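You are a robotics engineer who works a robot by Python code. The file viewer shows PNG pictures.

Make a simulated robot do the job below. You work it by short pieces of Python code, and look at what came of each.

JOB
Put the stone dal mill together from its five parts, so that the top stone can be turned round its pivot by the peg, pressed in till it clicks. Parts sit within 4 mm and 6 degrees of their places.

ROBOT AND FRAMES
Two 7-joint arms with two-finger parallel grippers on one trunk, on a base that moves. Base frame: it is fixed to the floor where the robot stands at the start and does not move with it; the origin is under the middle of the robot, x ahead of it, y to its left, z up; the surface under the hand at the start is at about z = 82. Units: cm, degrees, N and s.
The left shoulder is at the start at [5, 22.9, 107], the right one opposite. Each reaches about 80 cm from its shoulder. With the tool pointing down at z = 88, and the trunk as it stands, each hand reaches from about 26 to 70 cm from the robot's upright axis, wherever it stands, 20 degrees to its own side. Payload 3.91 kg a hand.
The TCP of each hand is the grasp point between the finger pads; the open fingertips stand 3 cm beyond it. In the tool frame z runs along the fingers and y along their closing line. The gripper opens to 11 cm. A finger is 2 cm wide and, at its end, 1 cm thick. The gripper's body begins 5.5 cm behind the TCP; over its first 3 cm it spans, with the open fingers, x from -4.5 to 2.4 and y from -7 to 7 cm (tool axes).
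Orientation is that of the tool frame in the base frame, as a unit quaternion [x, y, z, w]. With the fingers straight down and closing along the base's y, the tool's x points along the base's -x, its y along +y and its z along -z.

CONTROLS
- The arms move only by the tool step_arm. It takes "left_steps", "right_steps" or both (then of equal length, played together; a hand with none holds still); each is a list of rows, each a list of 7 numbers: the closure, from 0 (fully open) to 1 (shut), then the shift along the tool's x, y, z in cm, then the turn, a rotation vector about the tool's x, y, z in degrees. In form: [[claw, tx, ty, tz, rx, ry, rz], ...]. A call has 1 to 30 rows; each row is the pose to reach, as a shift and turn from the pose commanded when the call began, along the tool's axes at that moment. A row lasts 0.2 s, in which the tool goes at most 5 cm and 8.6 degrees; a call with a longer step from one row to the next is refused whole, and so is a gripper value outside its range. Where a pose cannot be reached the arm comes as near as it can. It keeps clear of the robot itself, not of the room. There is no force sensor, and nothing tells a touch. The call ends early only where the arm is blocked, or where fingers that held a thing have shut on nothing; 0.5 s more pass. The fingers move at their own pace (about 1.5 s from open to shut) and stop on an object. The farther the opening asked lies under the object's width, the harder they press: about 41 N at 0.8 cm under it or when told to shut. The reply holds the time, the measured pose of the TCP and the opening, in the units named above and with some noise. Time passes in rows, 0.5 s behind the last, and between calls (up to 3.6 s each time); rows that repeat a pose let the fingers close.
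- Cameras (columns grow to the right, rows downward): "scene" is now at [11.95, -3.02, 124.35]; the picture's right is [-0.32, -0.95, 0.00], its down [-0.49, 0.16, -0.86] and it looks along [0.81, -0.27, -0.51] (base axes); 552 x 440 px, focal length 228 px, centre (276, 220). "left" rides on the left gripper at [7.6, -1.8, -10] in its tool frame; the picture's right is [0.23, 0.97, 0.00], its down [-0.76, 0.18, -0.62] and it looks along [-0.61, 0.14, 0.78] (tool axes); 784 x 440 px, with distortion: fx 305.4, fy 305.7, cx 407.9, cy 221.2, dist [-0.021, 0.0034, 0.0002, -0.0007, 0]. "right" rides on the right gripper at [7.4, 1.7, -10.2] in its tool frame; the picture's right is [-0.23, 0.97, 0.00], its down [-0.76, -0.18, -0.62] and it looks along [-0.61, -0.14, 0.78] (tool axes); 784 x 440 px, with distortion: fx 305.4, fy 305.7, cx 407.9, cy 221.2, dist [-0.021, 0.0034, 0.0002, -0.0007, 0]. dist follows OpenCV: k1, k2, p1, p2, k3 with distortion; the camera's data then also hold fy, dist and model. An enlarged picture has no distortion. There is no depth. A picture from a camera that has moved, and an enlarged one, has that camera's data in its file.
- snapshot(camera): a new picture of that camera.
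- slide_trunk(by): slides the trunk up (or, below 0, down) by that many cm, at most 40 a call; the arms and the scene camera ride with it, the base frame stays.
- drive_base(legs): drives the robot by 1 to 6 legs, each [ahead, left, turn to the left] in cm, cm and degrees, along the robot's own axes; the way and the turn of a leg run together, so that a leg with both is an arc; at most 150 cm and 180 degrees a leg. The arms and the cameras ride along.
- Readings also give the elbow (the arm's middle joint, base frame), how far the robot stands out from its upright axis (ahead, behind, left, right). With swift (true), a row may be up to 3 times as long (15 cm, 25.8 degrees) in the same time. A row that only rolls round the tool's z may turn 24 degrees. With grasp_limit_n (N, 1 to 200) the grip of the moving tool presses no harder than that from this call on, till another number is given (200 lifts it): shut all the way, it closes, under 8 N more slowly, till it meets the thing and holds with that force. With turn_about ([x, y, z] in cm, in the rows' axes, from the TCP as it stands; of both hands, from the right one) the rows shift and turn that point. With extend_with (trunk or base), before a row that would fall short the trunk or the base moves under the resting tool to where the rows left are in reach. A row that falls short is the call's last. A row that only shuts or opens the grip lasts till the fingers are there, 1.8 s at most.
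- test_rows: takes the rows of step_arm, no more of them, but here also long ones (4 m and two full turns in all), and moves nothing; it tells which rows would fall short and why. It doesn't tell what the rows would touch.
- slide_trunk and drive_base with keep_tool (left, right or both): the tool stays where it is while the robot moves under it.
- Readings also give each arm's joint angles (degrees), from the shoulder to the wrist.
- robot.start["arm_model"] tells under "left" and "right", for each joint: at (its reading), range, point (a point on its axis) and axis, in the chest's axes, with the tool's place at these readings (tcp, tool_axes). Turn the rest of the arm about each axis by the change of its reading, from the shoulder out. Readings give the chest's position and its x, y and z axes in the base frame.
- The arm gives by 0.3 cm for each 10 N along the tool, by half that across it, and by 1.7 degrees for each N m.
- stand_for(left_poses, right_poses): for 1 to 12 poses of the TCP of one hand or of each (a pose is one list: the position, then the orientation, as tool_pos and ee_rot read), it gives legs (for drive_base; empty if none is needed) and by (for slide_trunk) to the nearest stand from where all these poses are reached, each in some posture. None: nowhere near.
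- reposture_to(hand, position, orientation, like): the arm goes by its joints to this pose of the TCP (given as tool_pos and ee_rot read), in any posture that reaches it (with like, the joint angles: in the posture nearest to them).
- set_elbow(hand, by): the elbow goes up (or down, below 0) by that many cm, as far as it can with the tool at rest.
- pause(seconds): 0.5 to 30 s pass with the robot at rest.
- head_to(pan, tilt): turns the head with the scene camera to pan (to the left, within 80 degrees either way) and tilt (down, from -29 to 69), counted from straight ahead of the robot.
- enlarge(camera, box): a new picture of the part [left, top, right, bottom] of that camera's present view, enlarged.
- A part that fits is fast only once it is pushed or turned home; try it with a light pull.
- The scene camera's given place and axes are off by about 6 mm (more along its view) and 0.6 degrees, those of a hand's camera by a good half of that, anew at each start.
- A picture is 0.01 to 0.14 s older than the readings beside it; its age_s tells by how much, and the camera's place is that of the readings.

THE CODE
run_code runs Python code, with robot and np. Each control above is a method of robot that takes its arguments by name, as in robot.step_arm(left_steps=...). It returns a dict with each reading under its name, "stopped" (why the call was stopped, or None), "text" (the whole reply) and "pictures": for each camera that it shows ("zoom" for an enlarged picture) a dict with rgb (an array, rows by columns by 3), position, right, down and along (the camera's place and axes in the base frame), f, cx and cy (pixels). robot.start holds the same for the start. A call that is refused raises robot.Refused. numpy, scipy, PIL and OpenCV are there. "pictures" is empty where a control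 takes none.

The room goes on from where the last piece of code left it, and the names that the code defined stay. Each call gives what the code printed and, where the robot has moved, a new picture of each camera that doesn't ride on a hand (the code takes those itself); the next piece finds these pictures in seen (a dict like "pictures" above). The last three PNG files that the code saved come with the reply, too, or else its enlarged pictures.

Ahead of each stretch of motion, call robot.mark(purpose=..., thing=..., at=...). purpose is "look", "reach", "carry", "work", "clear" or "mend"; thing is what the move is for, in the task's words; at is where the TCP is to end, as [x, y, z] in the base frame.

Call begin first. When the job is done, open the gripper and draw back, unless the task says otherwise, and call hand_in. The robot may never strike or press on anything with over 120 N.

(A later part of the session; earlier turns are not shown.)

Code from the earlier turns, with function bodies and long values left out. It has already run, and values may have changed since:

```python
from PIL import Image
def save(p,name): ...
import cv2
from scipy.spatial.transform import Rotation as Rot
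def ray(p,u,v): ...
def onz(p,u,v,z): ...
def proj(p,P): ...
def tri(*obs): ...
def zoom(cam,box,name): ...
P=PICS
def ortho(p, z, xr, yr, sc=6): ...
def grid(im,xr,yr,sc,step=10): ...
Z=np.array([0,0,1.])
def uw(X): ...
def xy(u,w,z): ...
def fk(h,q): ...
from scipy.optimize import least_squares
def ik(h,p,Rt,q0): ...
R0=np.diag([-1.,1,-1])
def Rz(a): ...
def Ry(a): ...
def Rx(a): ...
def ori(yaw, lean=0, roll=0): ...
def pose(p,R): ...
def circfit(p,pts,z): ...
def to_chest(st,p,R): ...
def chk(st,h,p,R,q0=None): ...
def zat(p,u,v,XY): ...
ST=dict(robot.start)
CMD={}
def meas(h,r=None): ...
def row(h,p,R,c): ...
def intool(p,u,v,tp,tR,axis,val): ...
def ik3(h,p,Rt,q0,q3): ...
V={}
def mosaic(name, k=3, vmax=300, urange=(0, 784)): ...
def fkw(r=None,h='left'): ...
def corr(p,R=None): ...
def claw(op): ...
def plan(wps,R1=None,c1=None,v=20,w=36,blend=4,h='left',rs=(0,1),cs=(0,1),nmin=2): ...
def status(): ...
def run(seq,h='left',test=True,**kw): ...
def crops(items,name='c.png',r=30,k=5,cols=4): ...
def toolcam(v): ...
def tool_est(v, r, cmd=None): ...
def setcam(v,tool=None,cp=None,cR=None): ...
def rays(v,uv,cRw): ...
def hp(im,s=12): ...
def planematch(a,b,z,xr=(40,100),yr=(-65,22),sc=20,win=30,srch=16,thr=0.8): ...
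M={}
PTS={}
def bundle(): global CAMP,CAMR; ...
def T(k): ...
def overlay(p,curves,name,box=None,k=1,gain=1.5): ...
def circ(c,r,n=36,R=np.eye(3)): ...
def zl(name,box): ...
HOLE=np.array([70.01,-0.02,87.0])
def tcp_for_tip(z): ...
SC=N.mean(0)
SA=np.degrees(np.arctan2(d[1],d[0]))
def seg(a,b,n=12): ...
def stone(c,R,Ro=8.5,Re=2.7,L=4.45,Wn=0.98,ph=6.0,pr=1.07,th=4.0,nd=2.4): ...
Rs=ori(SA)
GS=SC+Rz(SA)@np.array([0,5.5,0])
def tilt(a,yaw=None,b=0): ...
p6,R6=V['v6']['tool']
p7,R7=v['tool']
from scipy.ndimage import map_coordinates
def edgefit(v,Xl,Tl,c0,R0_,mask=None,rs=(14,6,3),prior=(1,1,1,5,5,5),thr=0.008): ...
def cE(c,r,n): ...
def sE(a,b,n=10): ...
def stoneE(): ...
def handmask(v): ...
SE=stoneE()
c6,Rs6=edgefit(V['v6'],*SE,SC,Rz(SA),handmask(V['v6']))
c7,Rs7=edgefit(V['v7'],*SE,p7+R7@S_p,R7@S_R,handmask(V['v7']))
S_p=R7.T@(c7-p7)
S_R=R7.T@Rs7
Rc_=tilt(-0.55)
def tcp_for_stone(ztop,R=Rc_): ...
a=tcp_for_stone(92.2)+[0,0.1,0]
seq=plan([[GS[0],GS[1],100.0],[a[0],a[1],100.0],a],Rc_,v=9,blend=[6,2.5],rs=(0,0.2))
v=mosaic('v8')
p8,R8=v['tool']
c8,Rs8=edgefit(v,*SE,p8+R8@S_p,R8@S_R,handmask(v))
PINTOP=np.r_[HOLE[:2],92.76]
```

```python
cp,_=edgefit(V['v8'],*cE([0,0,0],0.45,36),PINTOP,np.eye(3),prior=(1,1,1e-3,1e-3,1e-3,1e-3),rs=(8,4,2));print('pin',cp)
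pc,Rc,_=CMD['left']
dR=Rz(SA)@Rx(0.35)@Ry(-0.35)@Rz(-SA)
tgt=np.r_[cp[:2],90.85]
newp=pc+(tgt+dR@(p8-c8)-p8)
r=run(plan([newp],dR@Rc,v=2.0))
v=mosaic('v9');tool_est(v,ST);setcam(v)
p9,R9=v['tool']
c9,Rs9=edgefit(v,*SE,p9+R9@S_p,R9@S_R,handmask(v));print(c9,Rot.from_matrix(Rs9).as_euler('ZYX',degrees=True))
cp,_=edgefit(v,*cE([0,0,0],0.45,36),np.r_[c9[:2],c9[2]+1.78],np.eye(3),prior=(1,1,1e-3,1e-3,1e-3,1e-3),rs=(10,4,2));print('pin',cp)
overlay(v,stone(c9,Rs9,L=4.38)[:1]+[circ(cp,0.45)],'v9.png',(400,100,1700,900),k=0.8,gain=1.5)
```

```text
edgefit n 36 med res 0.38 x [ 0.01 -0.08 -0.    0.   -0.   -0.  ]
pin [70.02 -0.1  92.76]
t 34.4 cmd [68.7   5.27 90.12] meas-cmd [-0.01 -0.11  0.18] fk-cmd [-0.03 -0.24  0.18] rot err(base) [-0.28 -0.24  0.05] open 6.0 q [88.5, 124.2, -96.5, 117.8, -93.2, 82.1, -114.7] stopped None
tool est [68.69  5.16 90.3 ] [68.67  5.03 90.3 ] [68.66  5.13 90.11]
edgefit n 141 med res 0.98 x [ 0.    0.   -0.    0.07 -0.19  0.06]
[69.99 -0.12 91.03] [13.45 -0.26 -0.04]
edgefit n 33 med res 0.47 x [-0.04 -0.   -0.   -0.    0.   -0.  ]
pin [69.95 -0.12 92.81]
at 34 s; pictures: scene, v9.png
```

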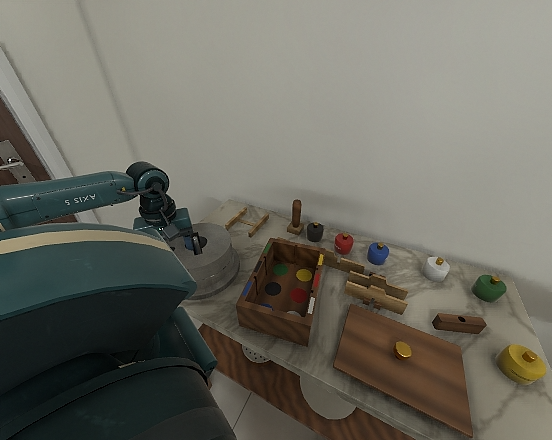

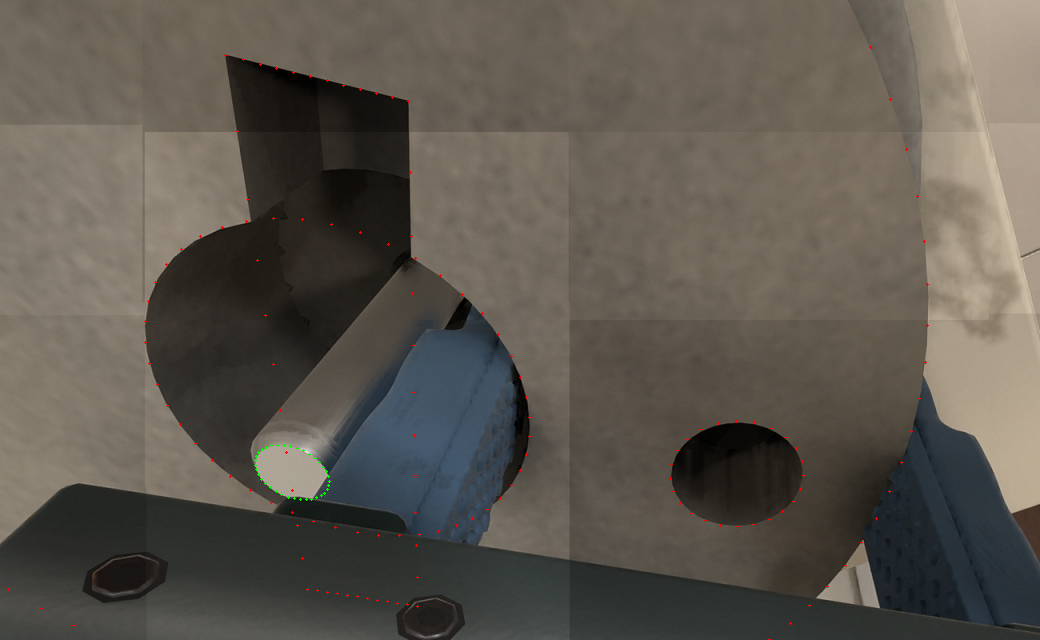

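```python
def bridgeE(L=4.3,Wd=0.9):
    parts=[cE([0,0,0],0.63,24),sE((-L+.2,Wd,0),(L-.2,Wd,0),24),sE((-L+.2,-Wd,0),(L-.2,-Wd,0),24),sE((L,-.7,0),(L,.7,0),6),sE((-L,-.7,0),(-L,.7,0),6)]
    return np.vstack([p[0] for p in parts]),np.vstack([p[1] for p in parts])
BE=bridgeE()
BC,BR=edgefit(V['v1'],*BE,np.array([44.3,-53.8,85.2]),Rz(73.8),prior=(1,1,1e-3,1e-3,1e-3,5),rs=(16,8,4,2));BA=Rot.from_matrix(BR).as_euler('ZYX',degrees=True)[0];print(BC,BA)
if np.linalg.norm(BC[:2]-[44.3,-53.8])>1 or abs(BA-73.8)>3: BC=np.array([44.3,-53.8,85.2]);BA=73.8
robot.mark(purpose='clear',thing='top stone',at=[68.7,5.2,97])
pc,Rc,_=CMD['left']
r=run([(pc,Rc,claw(6.5))])
robot.mark(purpose='reach',thing='wooden bridge',at=[BC[0],BC[1],86.2])
seq=plan([pc+[0,0,5.5],pc+[-0.5,-1,9.5],[BC[0]+2,BC[1]+5,99],[BC[0],BC[1],92.0]],ori(BA),claw(4.5),v=22,blend=[1,3,6],rs=(0.12,0.92),cs=(0.15,0.8));print(len(seq))
r=run(seq)
v=mosaic('v10');tool_est(v,ST);setcam(v)
M[('v1','v10','table')]=m=planematch('v1','v10',82,xr=(25,80),yr=(-75,-25));print(len(m))
bundle()
overlay(v,[BC+BE[0]@Rz(BA).T],'v10.png',k=0.6,gain=1.3)
zoom('scene',[150,195,260,283],'zs10')
```

```text
edgefit n 84 med res 0.21 x [-0.05 -0.33  0.   -0.    0.   -0.13]
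[ 44.25 -54.13  85.2 ] 73.67315814035483
t 35.9 cmd [68.7   5.27 90.12] meas-cmd [ 0.01 -0.06 -0.03] fk-cmd [-0.08 -0.01 -0.14] rot err(base) [-0.28 -0.24  0.05] open 6.48 q [88.2, 124.1, -96.9, 117.5, -93.3, 81.4, -114.8] stopped None
20
t 40.4 cmd [ 44.25 -54.13  92.  ] meas-cmd [ 0.14 -0.03  0.11] fk-cmd [ 0.15 -0.02  0.08] rot err(base) [-0.44 -0.18 -0.09] open 4.53 q [85.6, 8.3, -85.8, 61.1, -95.9, 90.7, 3.7] stopped None
tool est [ 44.39 -54.16  92.11] [ 44.41 -54.15  92.08] [ 44.32 -54.33  92.23]
37
cost 191.14316196010452 cam [-0.76  0.42 -0.08 -0.28  0.11  0.31  0.08] sd [0.03 0.02 0.04 0.05 0.07 0.06 0.01] planes {'table': np.float64(81.97169129864187), 'base': np.float64(86.97853764404519)} [0.06 0.06]
  v1 [ 0.03 -0.02  0.02 -0.03  0.03 -0.05]
  v2 [-0.01 -0.   -0.04  0.    0.03 -0.01]
  v3 [ 0.01  0.01 -0.02  0.02 -0.04 -0.04]
  v4 [-0.02 -0.   -0.01 -0.02  0.07  0.02]
  v5 [-0.03 -0.03  0.01  0.05 -0.04  0.09]
  v6 [ 0.03 -0.    0.02  0.02  0.   -0.03]
  v7 [ 0.  0. -0. -0.  0.  0.]
  v8 [-0.01  0.03  0.01  0.01  0.   -0.  ]
  v9 [-0.  0.  0. -0. -0. -0.]
  v10 [ 0.01  0.02  0.01  0.01  0.01 -0.02]
at 40 s; pictures: scene, v10.png, zs10.png
```

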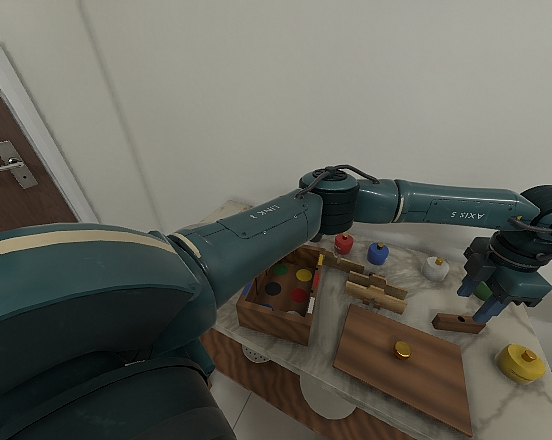

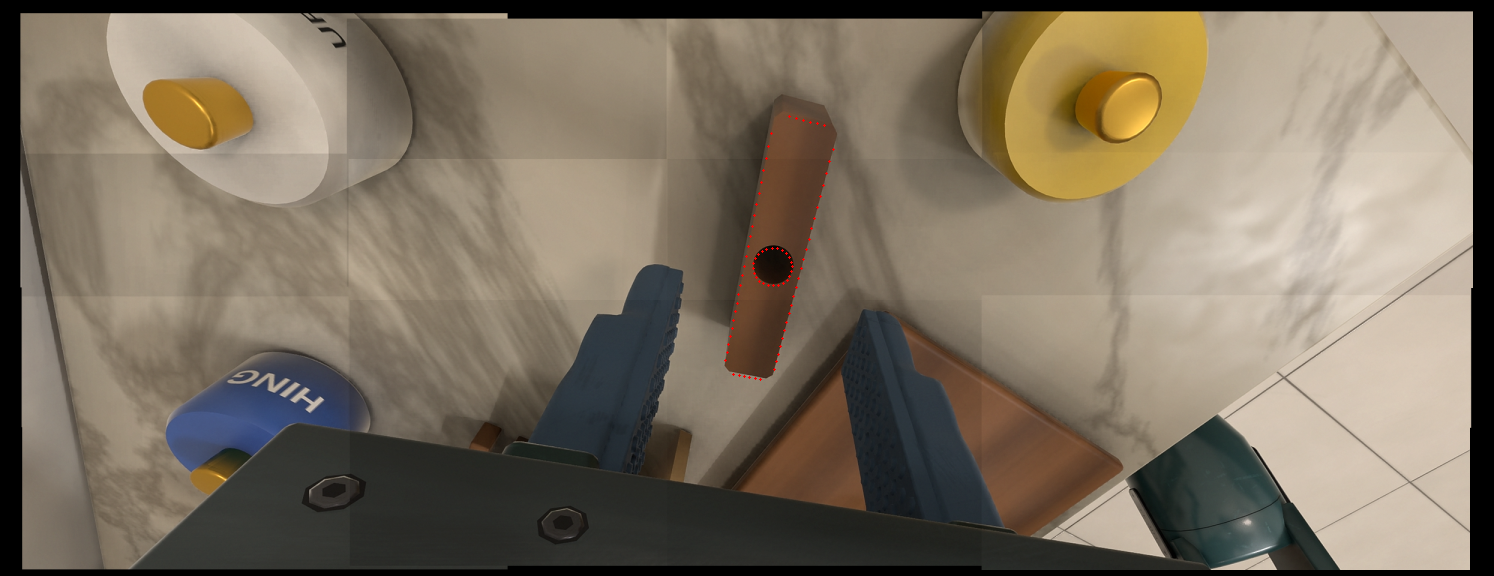

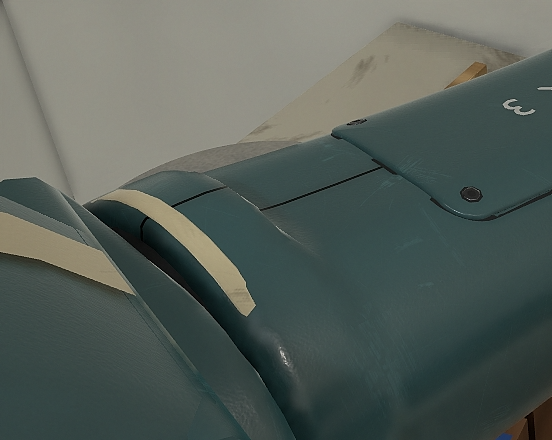

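```python
hs=[]
for n in ['v1','v10']:
    c,_=edgefit(V[n],*cE([0,0,0],0.64,36),BC,np.eye(3),prior=(1,1,1e-3,1e-3,1e-3,1e-3),rs=(8,4,2)); hs.append((n,*proj(V[n],c)))
PTS['bh']=hs;print(T('bh'))
zb=T('bh')[0][2]
for n in ['v1','v10']:
    BC,BR=edgefit(V[n],*BE,T('bh')[0],Rz(73.7),prior=(1,1,1e-3,1e-3,1e-3,5),rs=(6,4,2));BA=Rot.from_matrix(BR).as_euler('ZYX',degrees=True)[0];print(BC,BA)
z=zl('z10',[330,30,490,120+80])
overlay(z,[BC+BE[0]@BR.T,BC+BE[0]@BR.T-[0,0,zb-82]],'a.png',(250,0,520,443),2.5,gain=1.6)
z=zl('z10b',[340,95,471,169]);u,v_=proj(z,BC);z['rgb']=(z['rgb']/255)**0.5*255
overlay(z,[circ(BC,0.64),circ(BC-[0,0,zb-82],0.64)],'b.png',(u-110,v_-110,u+110,v_+110),3,gain=1.6)
```

```text
edgefit n 36 med res 0.27 x [-0.02 -0.03 -0.    0.   -0.   -0.  ]
edgefit n 36 med res 0.01 x [-0.02 -0.08  0.    0.    0.    0.  ]
(array([ 44.23, -54.19,  85.14]), [0.0, 0.0])
edgefit n 84 med res 0.26 x [ 0.   -0.    0.   -0.    0.   -0.02]
[ 44.23 -54.19  85.14] 73.68012083575711
edgefit n 80 med res 0.51 x [ 0.01 -0.    0.    0.   -0.   -0.06]
[ 44.24 -54.19  85.14] 73.64274597692172
at 40 s; pictures: a.png, z10b.png, b.png
```

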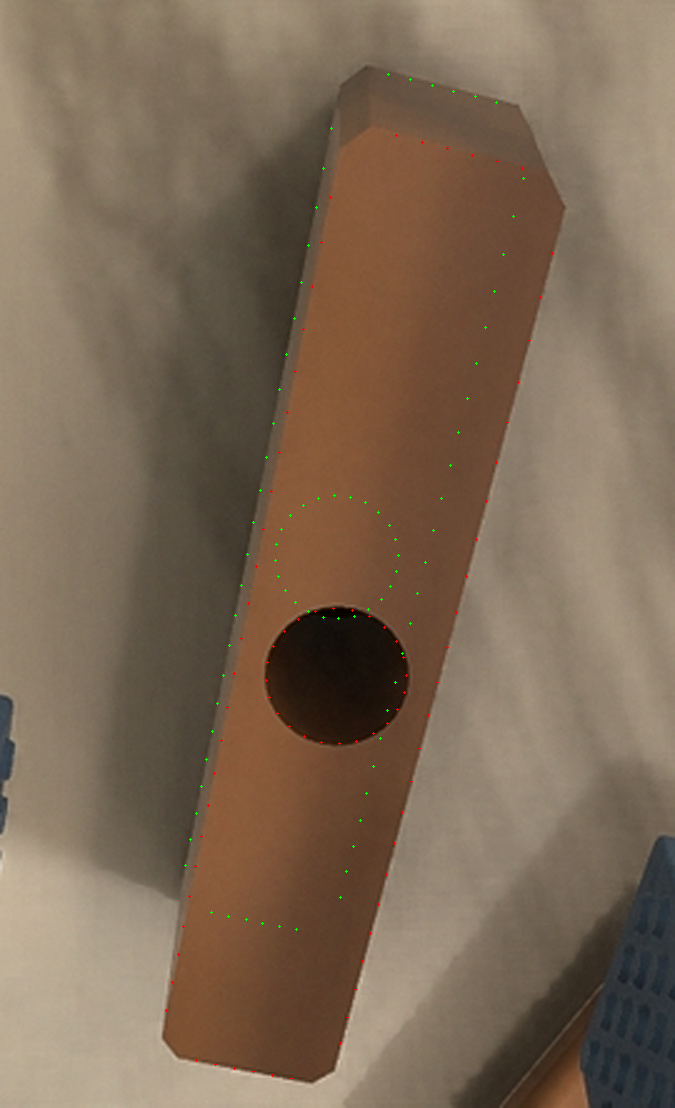

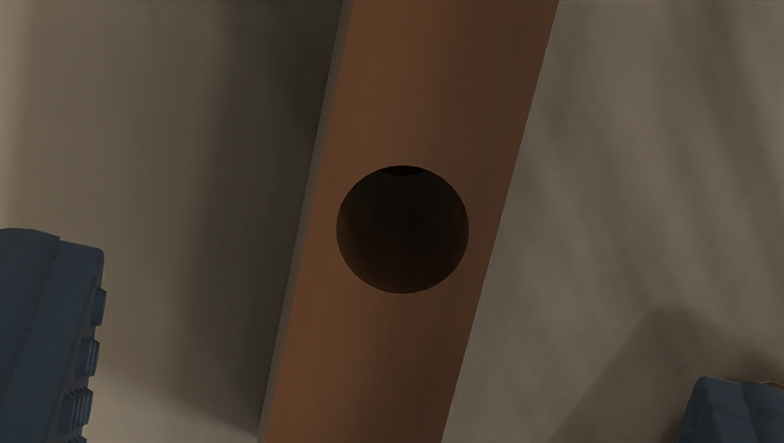

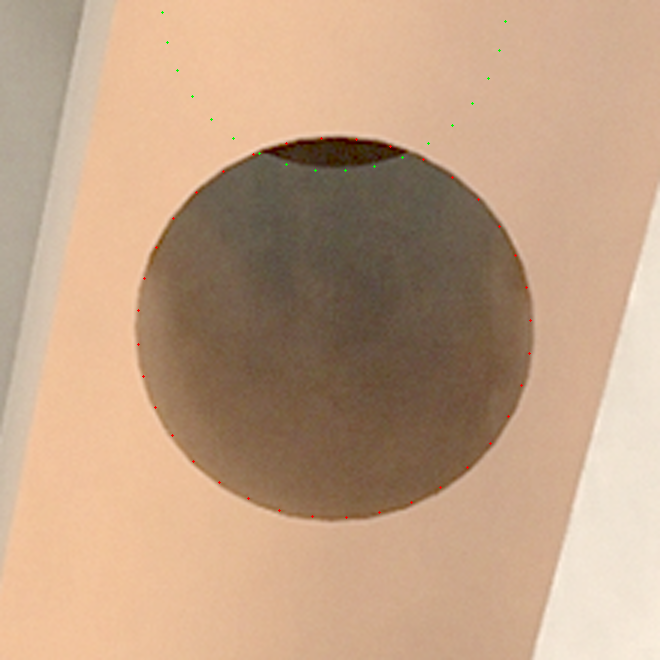

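```python
CMD['left'][0],CMD['left'][1]=V['v10']['tool']
Rb=ori(BA);GB=BC+[0,0,1.0]
seq=plan([GB],Rb,claw(3.4),v=10)+[(GB,Rb,1.0)]
r=run(seq)
assert 1.5<ST['left_opening']<2.0
MILL=np.array([69.98,-0.11,91.0]);MA=13.45
robot.mark(purpose='carry',thing='wooden bridge into the notch, over the pin',at=[MILL[0],MILL[1],92.8])
seq=plan([[GB[0],GB[1],99.0],[MILL[0],MILL[1],101.0],[MILL[0],MILL[1],98.0]],ori(MA),v=22,blend=[7,2.5],rs=(0.08,0.9));print(len(seq))
r=run(seq)
v=mosaic('v11');tool_est(v,ST);setcam(v)
for b in ['v2','v3','v4','v5']:
    M[(b,'v11','table')]=m=planematch(b,'v11',82,xr=(55,108),yr=(-40,22));print(len(m))
bundle()
p11,R11=v['tool']
cb,Rb11=edgefit(v,*BE,p11+R11@[0,0,1.0],R11@R0,handmask(v),prior=(1,1,.02,.2,.2,.5));print('bridge',cb,Rot.from_matrix(Rb11).as_euler('ZYX',degrees=True))
overlay(v,[cb+BE[0]@Rb11.T]+stone(MILL,Rz(MA),L=4.38)[:1],'v11.png',k=0.6,gain=1.3)
zoom('scene',[155,195,247,268],'zs11')
```

```text
t 42.5 cmd [ 44.24 -54.19  86.14] meas-cmd [-0.01  0.03 -0.23] fk-cmd [-0.07  0.2  -0.01] rot err(base) [0.09 0.07 0.1 ] open 0.0 q [80.3, 7.3, -88.3, 58.7, -98.4, 85.4, 2.8] stopped None
Traceback (most recent call last):
  File "code43", line 5, in <module>
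    assert 1.5<ST['left_opening']<2.0
           ^^^^^^^^^^^^^^^^^^^^^^^^^^
AssertionError
at 42 s; pictures: scene
```

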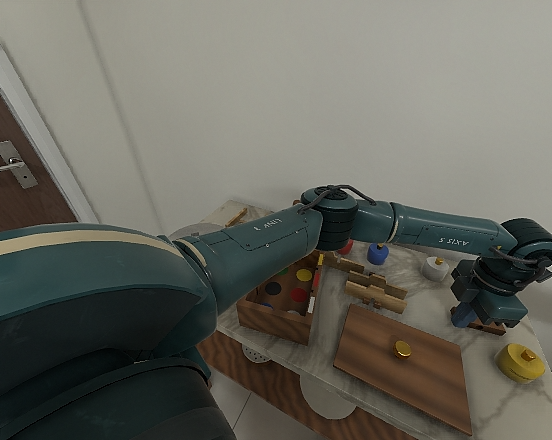

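```python
print(ST['text'])
v=mosaic('v11');tool_est(v,ST);setcam(v)
overlay(v,[BC+BE[0]@Rz(BA).T],'v11.png',k=0.6,gain=1.3)
zoom('scene',[420,270,552,375],'zs11')
```

```text
t: 42.5
left_tool_pos: [44.23, -54.16, 85.91]
left_ee_rot: [-0.6, 0.8, 0.001, 0.0]
left_opening: 0.0
left_joint angles: [80.3, 7.3, -88.3, 58.7, -98.4, 85.4, 2.8]
left_elbow: [51.92, -25.33, 107.89]
right_tool_pos: [-11.13, -60.54, 111.74]
right_ee_rot: [0.48, 0.877, 0.0, 0.0]
right_opening: 11.02
right_joint angles: [101.5, -9.3, 67.0, 105.1, 71.5, 110.3, 78.4]
right_elbow: [14.13, -48.83, 119.74]
left joints allow a turn about the tool's z of: [170.0, -170.0]
trunk travel left (down, up): [-35.0, 15.3]
robot x, y, heading: [11.79, -8.65, -57.3]
stands out: [64.5, 29.5, 31.2, 54.5]
chest position: [12.05, -8.48, 113.05]
chest axes: [[0.537, -0.8436, -0.0011], [0.8436, 0.537, 0.0], [0.0006, -0.0009, 1.0]]
head pan, tilt: [48.0, 35.1]
tool est [ 44.23 -54.16  85.91] [ 44.17 -53.99  86.12] [ 44.26 -54.32  86.09]
at 42 s; pictures: v11.png, zs11.png
```

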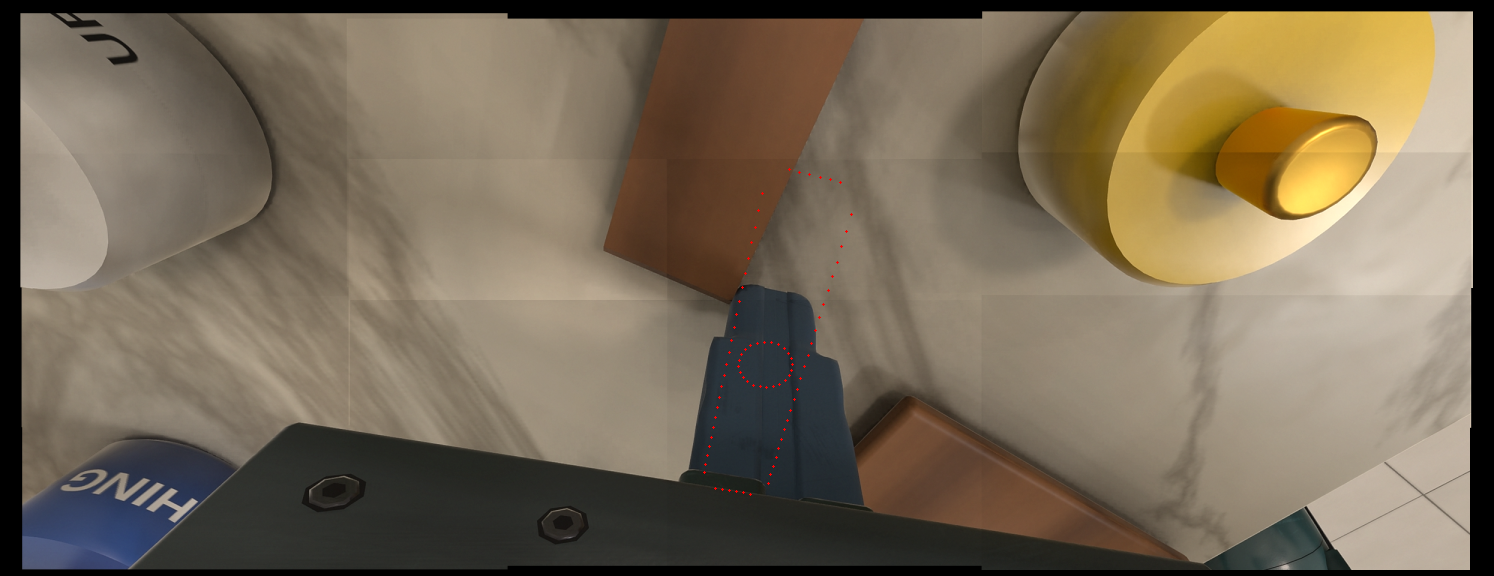

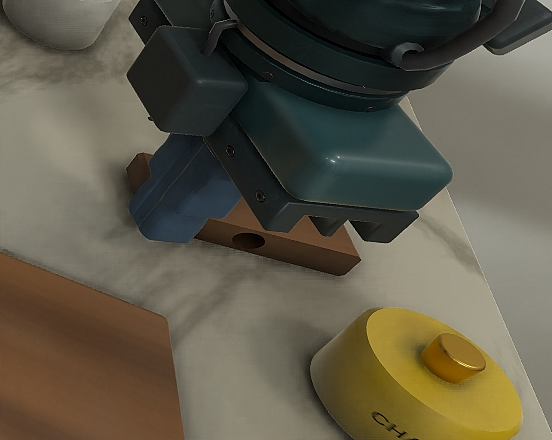

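```python
M[('v10','v11','table')]=m=planematch('v10','v11',82,xr=(25,80),yr=(-75,-25));print(len(m))
bundle()
v=V['v11']
q=[onz(v,u/0.6,w/0.6,83.76) for u,w in [(605,246),(668,20),(738,287),(863,20),(729,301)]]
print(q)
d=(q[1]-q[0])/np.linalg.norm(q[1]-q[0])+(q[3]-q[2])/np.linalg.norm(q[3]-q[2]);d/=np.linalg.norm(d);A2=np.degrees(np.arctan2(-d[1],-d[0]))
n_=np.array([d[1],-d[0],0]);print(A2,(q[2]-q[0])@n_,(q[3]-q[1])@n_)
B2=q[0]+n_*1.6+d*4.1;print(B2)
def rect(p,o,ex,ey,lx,ly,sc=60):
    X,Y=np.meshgrid(np.arange(-lx,lx,1/sc),np.arange(-ly,ly,1/sc));Pw=o+X.ravel()[:,None]*ex+Y.ravel()[:,None]*ey
    uv=proj(p,Pw);return cv2.remap(np.asarray(p['rgb']).astype(np.uint8),uv[:,0].reshape(X.shape).astype(np.float32),uv[:,1].reshape(X.shape).astype(np.float32),cv2.INTER_CUBIC)
def norm(im):
    g=cv2.GaussianBlur(im[...,0].astype(np.float32),(0,0),1.5);c=g[25:-25,30:-30];c=c[c>15];lo,hi=np.percentile(c,[2,98]);return (np.clip((g-lo)/(hi-lo)*0.8+0.1,0,1)*255).astype(np.uint8)
ex=Rz(BA)[:,0];ey=Rz(BA)[:,1]
BCr=np.array([44.35,-53.85,85.14])
a=rect(P['zr_b'],BCr+ey*0.9-[0,0,1.6],ex,-Z,4.6,1.9)
b=rect(V['v1'],BC+ey*0.9-[0,0,1.6],ex,-Z,4.6,1.9)
c=rect(v,B2,-d,n_,4.6,1.9)
t=rect(P['z10'],BC,ex,ey,4.6,1.2)
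Image.fromarray(np.vstack([norm(x) for x in (t,a,c)])).save('a.png')
zoom('scene',[440,295,532,368],'zs11b')
```

```text
30
cost 207.86795042695732 cam [-0.76  0.43 -0.07 -0.27  0.09  0.31  0.08] sd [0.03 0.02 0.04 0.05 0.06 0.06 0.01] planes {'table': np.float64(81.92213585697748), 'base': np.float64(86.93394932406581)} [0.06 0.06]
  v1 [ 0.02 -0.03  0.01 -0.01  0.03 -0.05]
  v2 [-0.01 -0.01 -0.06  0.02  0.03 -0.01]
  v3 [ 0.01  0.   -0.05  0.03 -0.04 -0.05]
  v4 [-0.03  0.01 -0.03 -0.01  0.07  0.02]
  v5 [-0.03 -0.02 -0.01  0.06 -0.04  0.09]
  v6 [ 0.04 -0.01  0.    0.01 -0.   -0.04]
  v7 [-0.  0.  0. -0.  0.  0.]
  v8 [-0.01  0.03  0.01  0.01  0.01 -0.  ]
  v9 [-0.  0.  0. -0.  0.  0.]
  v10 [ 0.   -0.01 -0.03 -0.02 -0.01 -0.04]
  v11 [ 0.01  0.03  0.14  0.05 -0.05  0.03]
[array([ 47.79, -56.65,  83.76]), array([ 45.59, -60.73,  83.76]), array([ 44.83, -55.45,  83.76]), array([ 42.03, -60.52,  83.76]), array([ 45.09, -55.1 ,  83.76])]
61.371526601743746 3.1661211573667223 3.225436803576843
[ 44.42 -59.48  83.76]
at 42 s; pictures: a.png, zs11b.png
```

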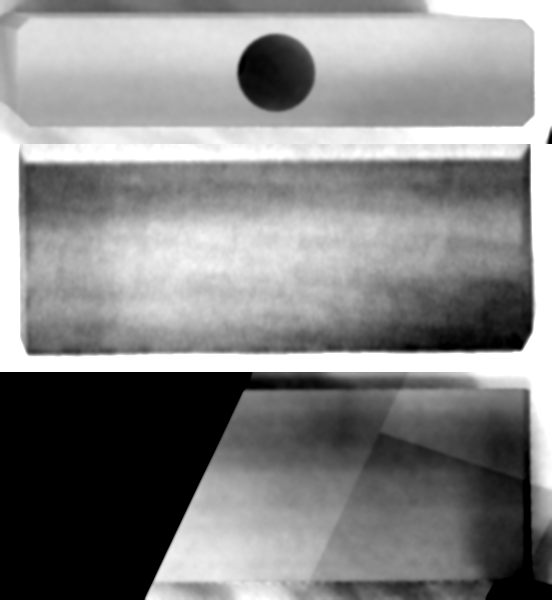

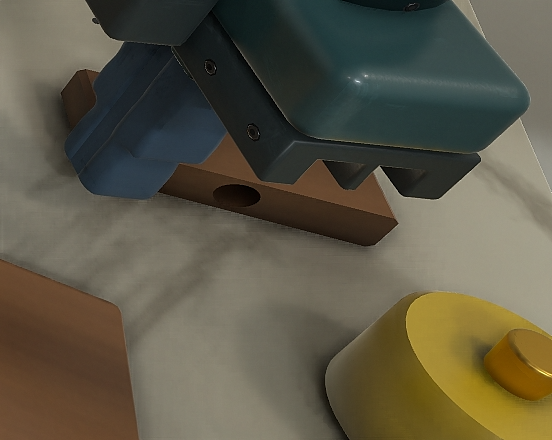

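```python
print('green',tri((P['zs2_br'],299,109),(P['zr_f1'],389,346)),onz(P['zr_f1'],389,346,88.2))
print('yellow',tri((V['v10'],1129/.6,105/.6),(V['v11'],1326/.6,166/.6)),onz(P['zr0'],74,63,88.2))
print('white',onz(V['v10'],178/.6,112/.6,88.2))
def chk2(xyh,zc,p,R,q0):
    Rb_=Rz(xyh[2]);o=np.array([xyh[0],xyh[1],zc]);q,e=ik('left',Rb_.T@(p-o),Rb_.T@R,np.array(q0,float));return np.round(q),round(e,2),Rb_@fk('left',q)[2][3]+o
for lean in [15,25,35]:
    Rp=ori(A2+90,lean);tcp=np.array([44.42,-59.48,82.6])-n_*0.8-3*Rp[:,2]
    for hd in [-70,-75,-80,-85]:
        print('pick',lean,hd,chk2((12.07,-8.47,hd),113,tcp,Rp,[85,10,-90,55,-95,90,80]))
    Rq=ori(MA-90,90-lean,180);tcp=np.array([70,-0.1,92.2])-3*Rq[:,2]
    for hd in [-50,-57.5,-65,-78]:
        print('   place',lean,hd,chk2((12.07,-8.47,hd),113,tcp,Rq,[90,125,-94,115,-120,70,-20]))
```

```text
green (array([ 49.8 , -66.64,  88.48]), [0.15, 0.15]) [ 49.87 -66.84  88.2 ]
yellow (array([ 35.63, -58.55,  87.55]), [0.0, 0.0]) [ 35.31 -57.8   88.2 ]
white [ 57.24 -59.84  88.2 ]
pick 15 -70 (array([ 79.,  10., -83.,  31., -86.,  91.,  62.]), np.float64(0.0), array([ 48.78, -32.78, 107.54]))
pick 15 -75 (array([ 78.,  22., -83.,  45., -85.,  89.,  69.]), np.float64(0.0), array([ 52.37, -32.81, 107.27]))
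pick 15 -80 (array([ 77.,  32., -83.,  55., -84.,  88.,  73.]), np.float64(0.0), array([ 54.78, -33.1 , 107.32]))
pick 15 -85 (array([ 77.,  42., -84.,  63., -83.,  87.,  76.]), np.float64(0.0), array([ 56.56, -33.47, 107.63]))
Traceback (most recent call last):
  File "code46", line 10, in <module>
    Rq=ori(MA-90,90-lean,180);tcp=np.array([70,-0.1,92.2])-3*Rq[:,2]
           ^^
NameError: name 'MA' is not defined
at 42 s; pictures: none, as the robot has not moved
```

```python
MILL=np.array([69.98,-0.11,90.95]);MA=13.45
JARS=[(49.85,-66.8),(35.6,-58.55),(57.5,-59.9)]
def boxpts(x,y,z,st=0.4): return np.array(np.meshgrid(*[np.linspace(a,b,max(2,int((b-a)/st)+1)) for a,b in (x,y,z)])).reshape(3,-1).T
def handpts(op):
    o=op/2;L={}
    L['fing']=np.vstack([boxpts((-1,1),sorted((s*o,s*(o+1.0))),(0.3,3)) for s in (1,-1)]+[boxpts((-1,1),sorted((s*o,s*(o+1.55))),(-5.5,0.4)) for s in (1,-1)])
    L['body']=boxpts((-2.6,2.6),(-7,7),(-12,-5.5),0.6)
    L['cube']=boxpts((-4.5,-2.4),(-2.5,2.5),(-11,-5.5),0.6)
    L['cam']=boxpts((4.5,11),(-4.5,1.5),(-15,-8.2),0.6)
    return L
def cyl_d(X,c,r,top): return np.hypot(np.maximum(np.linalg.norm(X[:,:2]-c,axis=1)-r,0),np.maximum(X[:,2]-top,0)).min()
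for lean in [15,20,25,30,35]:
    Rp=ori(A2+90,lean);tcp=np.array([44.42,-59.48,82.15])-n_*1.2-Rp@[0,0,3]+[0,0,np.sin(np.radians(lean))]
    print(lean,{k:round(min(min(cyl_d(tcp+X@Rp.T,j,2.9,86.5),cyl_d(tcp+X@Rp.T,j,0.8,88)) for j in JARS),1) for k,X in handpts(10).items()})
    for hd in [-75,-80,-85]:
        print('   pick',lean,hd,chk2((12.07,-8.47,hd),113,tcp,Rp,[85,10,-90,55,-95,90,80]))
    Rq=ori(MA-90,90-lean,180);tcp=np.array([70,-0.1,92.2])-3*Rq[:,2]
    for hd in [-50,-57.5,-78]:
        print('   place',lean,hd,chk2((12.07,-8.47,hd),113,tcp,Rq,[90,125,-94,115,-120,70,-20]))
```

```text
15 {'fing': np.float64(2.1), 'body': np.float64(2.5), 'cube': np.float64(6.5), 'cam': np.float64(3.1)}
   pick 15 -75 (array([ 78.,  21., -83.,  43., -85.,  89.,  67.]), np.float64(0.0), array([ 52.1 , -32.98, 107.22]))
   pick 15 -80 (array([ 77.,  32., -83.,  54., -84.,  88.,  72.]), np.float64(0.0), array([ 54.6 , -33.22, 107.25]))
   pick 15 -85 (array([ 77.,  42., -84.,  62., -83.,  87.,  75.]), np.float64(0.0), array([ 56.43, -33.58, 107.55]))
   place 15 -50 (array([ 133.,  146., -120.,  106.,  -55.,   63.,  -74.]), np.float64(0.0), array([35.99, 27.85, 95.44]))
   place 15 -57.5 (array([ 106.,  146., -117.,  105.,  -27.,   53.,  -95.]), np.float64(0.01), array([ 37.32,  29.53, 105.26]))
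   place 15 -78 (array([  63.,  146., -137.,   95.,   36.,   73., -148.]), np.float64(0.01), array([ 48.8 ,  17.63, 123.01]))
20 {'fing': np.float64(1.7), 'body': np.float64(1.8), 'cube': np.float64(6.0), 'cam': np.float64(2.4)}
   pick 20 -75 (array([ 78.,  18., -81.,  34., -83.,  93.,  62.]), np.float64(0.0), array([ 50.52, -33.88, 107.01]))
   pick 20 -80 (array([ 77.,  30., -81.,  47., -81.,  91.,  67.]), np.float64(0.0), array([ 53.64, -33.87, 106.84]))
   pick 20 -85 (array([ 76.,  40., -81.,  56., -80.,  90.,  71.]), np.float64(0.0), array([ 55.76, -34.08, 107.04]))
   place 20 -50 (array([ 135.,  146., -118.,  108.,  -63.,   66.,  -67.]), np.float64(0.0), array([36.45, 27.35, 94.82]))
   place 20 -57.5 (array([ 106.,  146., -114.,  107.,  -34.,   53.,  -88.]), np.float64(0.01), array([ 37.31,  29.61, 105.58]))
   place 20 -78 (array([  58.,  146., -135.,   97.,   36.,   69., -147.]), np.float64(0.01), array([ 49.04,  16.72, 124.86]))
25 {'fing': np.float64(1.3), 'body': np.float64(1.2), 'cube': np.float64(5.6), 'cam': np.float64(1.8)}
   pick 25 -75 (array([ 78.,  11., -79.,  18., -82.,  97.,  53.]), np.float64(0.01), array([ 47.38, -35.47, 107.16]))
   pick 25 -80 (array([ 76.,  27., -79.,  38., -79.,  95.,  62.]), np.float64(0.0), array([ 52.26, -34.74, 106.5 ]))
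   pick 25 -85 (array([ 75.,  38., -79.,  49., -77.,  93.,  67.]), np.float64(0.0), array([ 54.83, -34.74, 106.52]))
   place 25 -50 (array([ 137.,  145., -116.,  110.,  -69.,   70.,  -61.]), np.float64(0.0), array([37.16, 26.94, 94.42]))
   place 25 -57.5 (array([ 106.,  146., -111.,  109.,  -43.,   54.,  -79.]), np.float64(0.0), array([ 37.38,  29.56, 105.42]))
   place 25 -78 (array([  54.,  146., -133.,  100.,   36.,   66., -146.]), np.float64(0.01), array([ 49.32,  15.65, 126.65]))
30 {'fing': np.float64(0.9), 'body': np.float64(0.7), 'cube': np.float64(5.2), 'cam': np.float64(1.3)}
   pick 30 -75 (array([ 79.,   7., -76.,   8., -82., 100.,  47.]), np.float64(0.8), array([ 45.33, -36.3 , 107.41]))
   pick 30 -80 (array([ 76.,  22., -77.,  26., -78.,  99.,  55.]), np.float64(0.0), array([ 50.01, -36.07, 106.37]))
   pick 30 -85 (array([ 74.,  35., -77.,  41., -75.,  97.,  62.]), np.float64(0.0), array([ 53.56, -35.62, 106.05]))
   place 30 -50 (array([ 132.,  142., -115.,  111.,  -71.,   68.,  -57.]), np.float64(0.0), array([37.95, 28.36, 96.69]))
   place 30 -57.5 (array([ 109.,  146., -108.,  111.,  -53.,   57.,  -70.]), np.float64(0.0), array([ 37.58,  29.31, 104.56]))
   place 30 -78 (array([  49.,  146., -131.,  102.,   35.,   63., -146.]), np.float64(0.01), array([ 49.63,  14.41, 128.36]))
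35 {'fing': np.float64(0.4), 'body': np.float64(0.2), 'cube': np.float64(4.7), 'cam': np.float64(0.6)}
   pick 35 -75 (array([ 78.,   8., -74.,   8., -81., 101.,  46.]), np.float64(1.81), array([ 45.84, -36.07, 107.14]))
   pick 35 -80 (array([ 77.,  14., -75.,   8., -79., 104.,  46.]), np.float64(0.42), array([ 46.15, -37.94, 106.86]))
   pick 35 -85 (array([ 74.,  30., -75.,  31., -74., 101.,  56.]), np.float64(0.0), array([ 51.65, -36.86, 105.72]))
   place 35 -50 (array([ 127.,  138., -114.,  113.,  -72.,   66.,  -53.]), np.float64(0.0), array([38.89, 29.53, 99.09]))
   place 35 -57.5 (array([ 113.,  146., -106.,  112.,  -63.,   62.,  -61.]), np.float64(0.0), array([ 38.01,  28.67, 102.74]))
   place 35 -78 (array([  44.,  146., -128.,  104.,   35.,   59., -144.]), np.float64(0.01), array([ 49.97,  13.02, 129.98]))
at 42 s; pictures: none, as the robot has not moved
```

```python
robot.mark(purpose='mend',thing='wooden bridge (tipped on its side): grip its ends',at=[46.2,-60.5,85.3])
pc,Rc,_=CMD['left']
seq=plan([pc+[-0.3,0.3,7.5],[44.6,-57.8,95.0]],ori(A2+90,3),claw(10.3),v=14,w=40,blend=2.5,rs=(0.22,1),cs=(0.25,1));print(len(seq))
r=run(seq)
r=robot.drive_base(legs=[[0,0,-21]],keep_tool='left');ST.update(r);print(r['text'])
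v=mosaic('v12');tool_est(v,ST);setcam(v)
for b in ['v1','v10','v11']:
    M[(b,'v12','table')]=m=planematch(b,'v12',81.95,xr=(25,80),yr=(-75,-25));print(len(m))
bundle()
ex2=Rz(A2)[:,0]
RB2=np.c_[ex2,Z,-n_];print(np.linalg.det(RB2))
BT2=B2-n_*1.6-[0,0,0.9]
overlay(v,[BT2+BE[0]@RB2.T,BT2+(BE[0]-[0,0,3.2])@RB2.T],'v12.png',k=0.6,gain=1.3)
```

```text
15
t 45.9 cmd [ 44.6 -57.8  95. ] meas-cmd [-0.16 -0.05  0.01] fk-cmd [ 0.05 -0.   -0.  ] rot err(base) [0.11 0.16 0.25] open 10.3 q [88.5, -2.8, -82.7, 38.1, -93.8, 94.5, 70.0] stopped None
t: 49.3
left_tool_pos: [44.56, -57.68, 95.07]
left_ee_rot: [0.969, -0.246, -0.026, -0.005]
left_opening: 10.3
left_joint angles: [85.3, 37.1, -80.5, 76.7, -92.2, 95.6, 89.2]
left_elbow: [57.6, -30.65, 111.23]
right_tool_pos: [-28.16, -48.86, 111.99]
right_ee_rot: [0.633, 0.775, 0.0, -0.001]
right_opening: 11.02
right_joint angles: [101.5, -9.3, 67.0, 105.1, 71.5, 110.3, 78.5]
right_elbow: [-0.44, -46.84, 119.99]
trunk travel left (down, up): [-35.0, 15.3]
robot x, y, heading: [12.15, -8.4, -78.5]
stands out: [60.8, 29.5, 46.7, 54.4]
chest position: [12.17, -8.56, 113.0]
chest axes: [[0.2011, -0.9796, 0.0], [0.9796, 0.2011, -0.0001], [0.0001, 0.0, 1.0]]
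head pan, tilt: [48.0, 35.1]
tool est [ 44.56 -57.68  95.07] [ 44.71 -57.71  94.98] [ 44.49 -57.79  94.99]
1
2
1
cost 208.50707702201706 cam [-0.76  0.42 -0.07 -0.28  0.1   0.31  0.08] sd [0.03 0.02 0.04 0.05 0.06 0.06 0.01] planes {'table': np.float64(81.92287529082286), 'base': np.float64(86.93500642442251)} [0.05 0.06]
  v1 [ 0.02 -0.03  0.   -0.02  0.02 -0.04]
  v2 [-0.01 -0.01 -0.06  0.01  0.03 -0.01]
  v3 [ 0.01  0.01 -0.05  0.02 -0.04 -0.04]
  v4 [-0.02  0.01 -0.02 -0.01  0.07  0.03]
  v5 [-0.03 -0.02 -0.    0.05 -0.04  0.09]
  v6 [ 0.04 -0.01  0.    0.01 -0.   -0.04]
  v7 [-0. -0.  0. -0. -0. -0.]
  v8 [-0.01  0.03  0.01  0.01  0.01 -0.  ]
  v9 [-0.  0. -0.  0. -0. -0.]
  v10 [ 0.   -0.01 -0.02 -0.01  0.01 -0.04]
  v11 [ 0.01  0.04  0.15  0.05 -0.05  0.02]
  v12 [-0.   -0.01 -0.03 -0.02 -0.02 -0.02]
1.0
at 49 s; pictures: scene, v12.png
```

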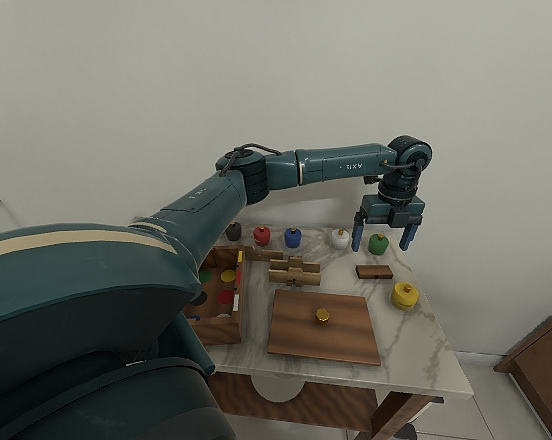

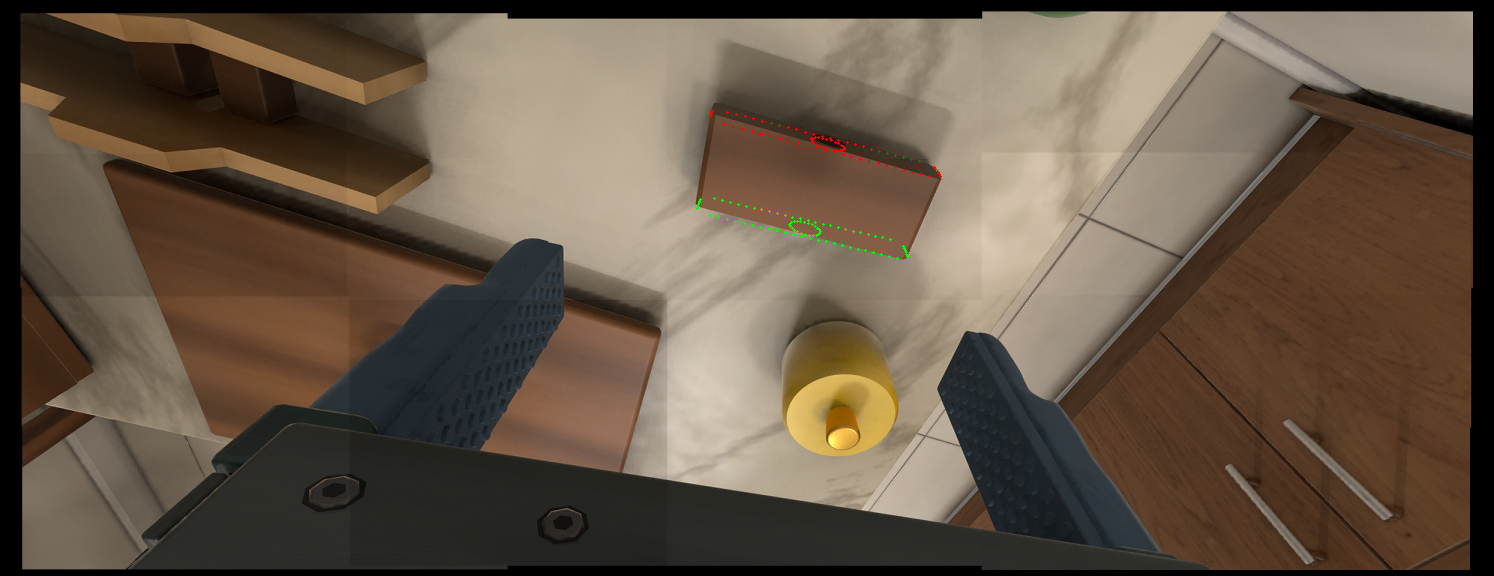

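```python
def bridgeE2(side=1,L=4.3,Wd=0.9,H=3.2):
    y=side*Wd
    parts=[cE([0,0,0],0.65,24),sE((-L+.2,Wd,0),(L-.2,Wd,0),24),sE((-L+.2,-Wd,0),(L-.2,-Wd,0),24),sE((-L+.2,y,-H),(L-.2,y,-H),24),sE((L,side*.7,0),(L,side*.7,-H),12),sE((-L,side*.7,0),(-L,side*.7,-H),12)]
    return np.vstack([p[0] for p in parts]),np.vstack([p[1] for p in parts])
BE2=bridgeE2()
z=zl('z12',[350,25,540,132])
BT2,RB2=edgefit(z,*BE2,BT2,RB2,prior=(1,1,1e-3,1e-3,1e-3,5),rs=(8,4,2));print(BT2,np.degrees(np.arctan2(RB2[1,0],RB2[0,0])))
A2=np.degrees(np.arctan2(RB2[1,0],RB2[0,0]));n_=-RB2[:,2];ex2=RB2[:,0]
c=rect(z,BT2+n_*1.6+[0,0,0.9],ex2,n_,4.6,1.9)
a=rect(P['zr_b'],BCr+ey*0.9-[0,0,1.6],ex,-Z,4.6,1.9)
def norm2(im):
    g=cv2.GaussianBlur((im[...,0].astype(np.float32)/255)**2.2-(im[...,2].astype(np.float32)/255)**2.2,(0,0),2);c=g[25:-25,40:-40];lo,hi=np.percentile(c,[2,98]);return (np.clip((g-lo)/(hi-lo)*0.8+0.1,0,1)*255).astype(np.uint8)
Image.fromarray(np.vstack([norm2(x) for x in (a,c)])).save('a.png')
ha=hp(a,8)[30:-30,45:-45];hc=hp(c,8)[30:-30,45:-45]
for nm,f in dict(same=hc,flipx=hc[:,::-1],flipy=hc[::-1],both=hc[::-1,::-1]).items():
    print(nm,cv2.matchTemplate(cv2.GaussianBlur(ha,(0,0),1.5),cv2.GaussianBlur(np.ascontiguousarray(f),(0,0),1.5)[10:-10,10:-10],cv2.TM_CCOEFF_NORMED).max())
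overlay(z,[BT2+BE2[0]@RB2.T],'b.png',k=1.5,gain=1.2)
```

```text
edgefit n 114 med res 0.24 x [ 0.1  -0.05  0.    0.    0.   -1.69]
[ 45.92 -60.3   82.86] 59.677004626069596
same 0.06363038
flipx 0.055967554
flipy 0.06908877
both 0.059656464
at 49 s; pictures: z12.png, a.png, b.png
```

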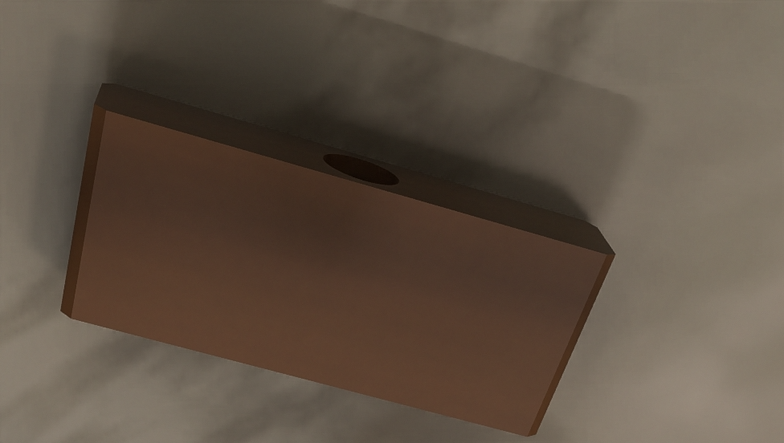

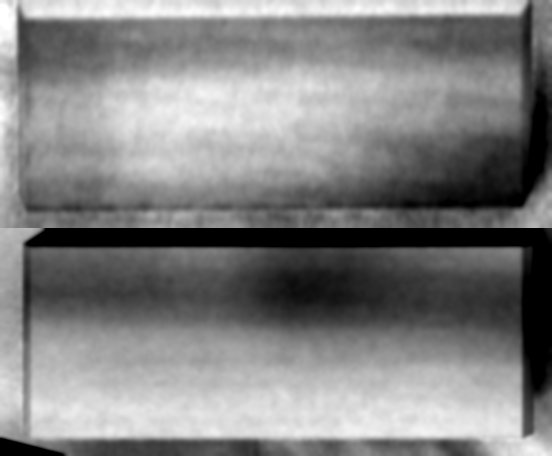

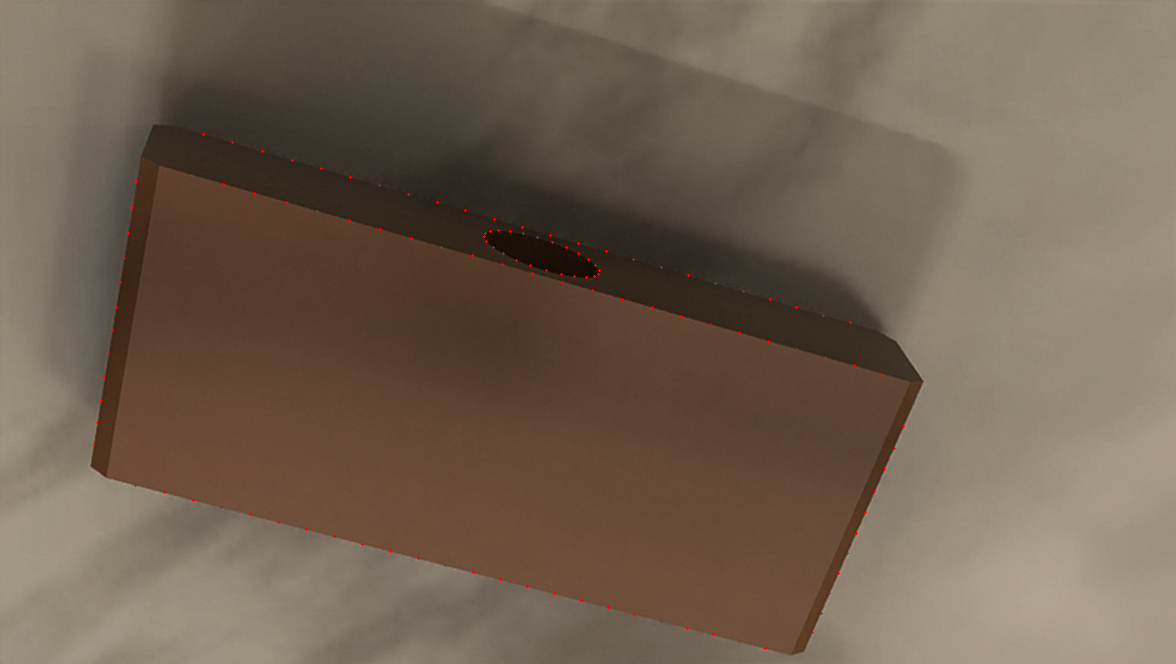

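```python
def avgzoom(cam,box,n=4):
    ps=[robot.enlarge(camera=cam,box=box)['pictures']['zoom'] for i in range(n)];p=dict(ps[0]);p['rgbf']=np.mean([q['rgb'].astype(np.float32) for q in ps],0);p['rgb']=p['rgbf'].round().astype(np.uint8);return p
zs=avgzoom('scene',[330,236,422,309]);save(zs,'zs12.png')
zf=avgzoom('left',[385,40,516,114]);zf['cx']-=.5;zf['cy']-=.5;zf['tool']=V['v12']['tool'];setcam(zf)
def rectf(p,o,ex,ey,lx,ly,sc=80):
    X,Y=np.meshgrid(np.arange(-lx,lx,1/sc),np.arange(-ly,ly,1/sc));Pw=o+X.ravel()[:,None]*ex+Y.ravel()[:,None]*ey
    uv=proj(p,Pw);return cv2.remap(np.asarray(p.get('rgbf',p['rgb'])).astype(np.float32),uv[:,0].reshape(X.shape).astype(np.float32),uv[:,1].reshape(X.shape).astype(np.float32),cv2.INTER_CUBIC)
def norm3(im,k=3):
    g=cv2.GaussianBlur(im[...,0],(0,0),2);m=np.median(g[30:-30,40:-40]);return np.clip(128+128*k*(g/m-1),0,255).astype(np.uint8)
# near face pose seen by the scene camera (shift fitted)
Rn=RB2@Ry(180)
cn,Rn=edgefit(zs,*BE2,BT2+3.2*n_,Rn,prior=(1,1,1,1e-3,1e-3,1),rs=(25,12,6,3))
c0_,R0b=edgefit(P['zs2_br'],*BE2,BC,Rz(BA),prior=(1,1,1,1e-3,1e-3,1),rs=(25,12,6,3))
rows=[rectf(P['z10'],BC,ex,ey,4.6,1.2),rectf(zf,BT2,ex2,Z,4.6,1.2),rectf(zs,cn,ex2,-Z,4.6,1.2),rectf(zs,cn-1.6*n_+[0,0,.9],ex2,n_,4.6,1.9),rectf(P['zs2_br'],c0_+0.9*ey-[0,0,1.6],ex,-Z,4.6,1.9)]
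Image.fromarray(np.vstack([norm3(x) for x in rows])).save('a.png')
```

```text
edgefit n 120 med res 0.23 x [-1.46  0.56  1.39  0.   -0.   -0.27]
edgefit n 102 med res 0.22 x [-0.45  1.07  0.87  0.    0.   -0.04]
at 49 s; pictures: zs12.png, a.png
```

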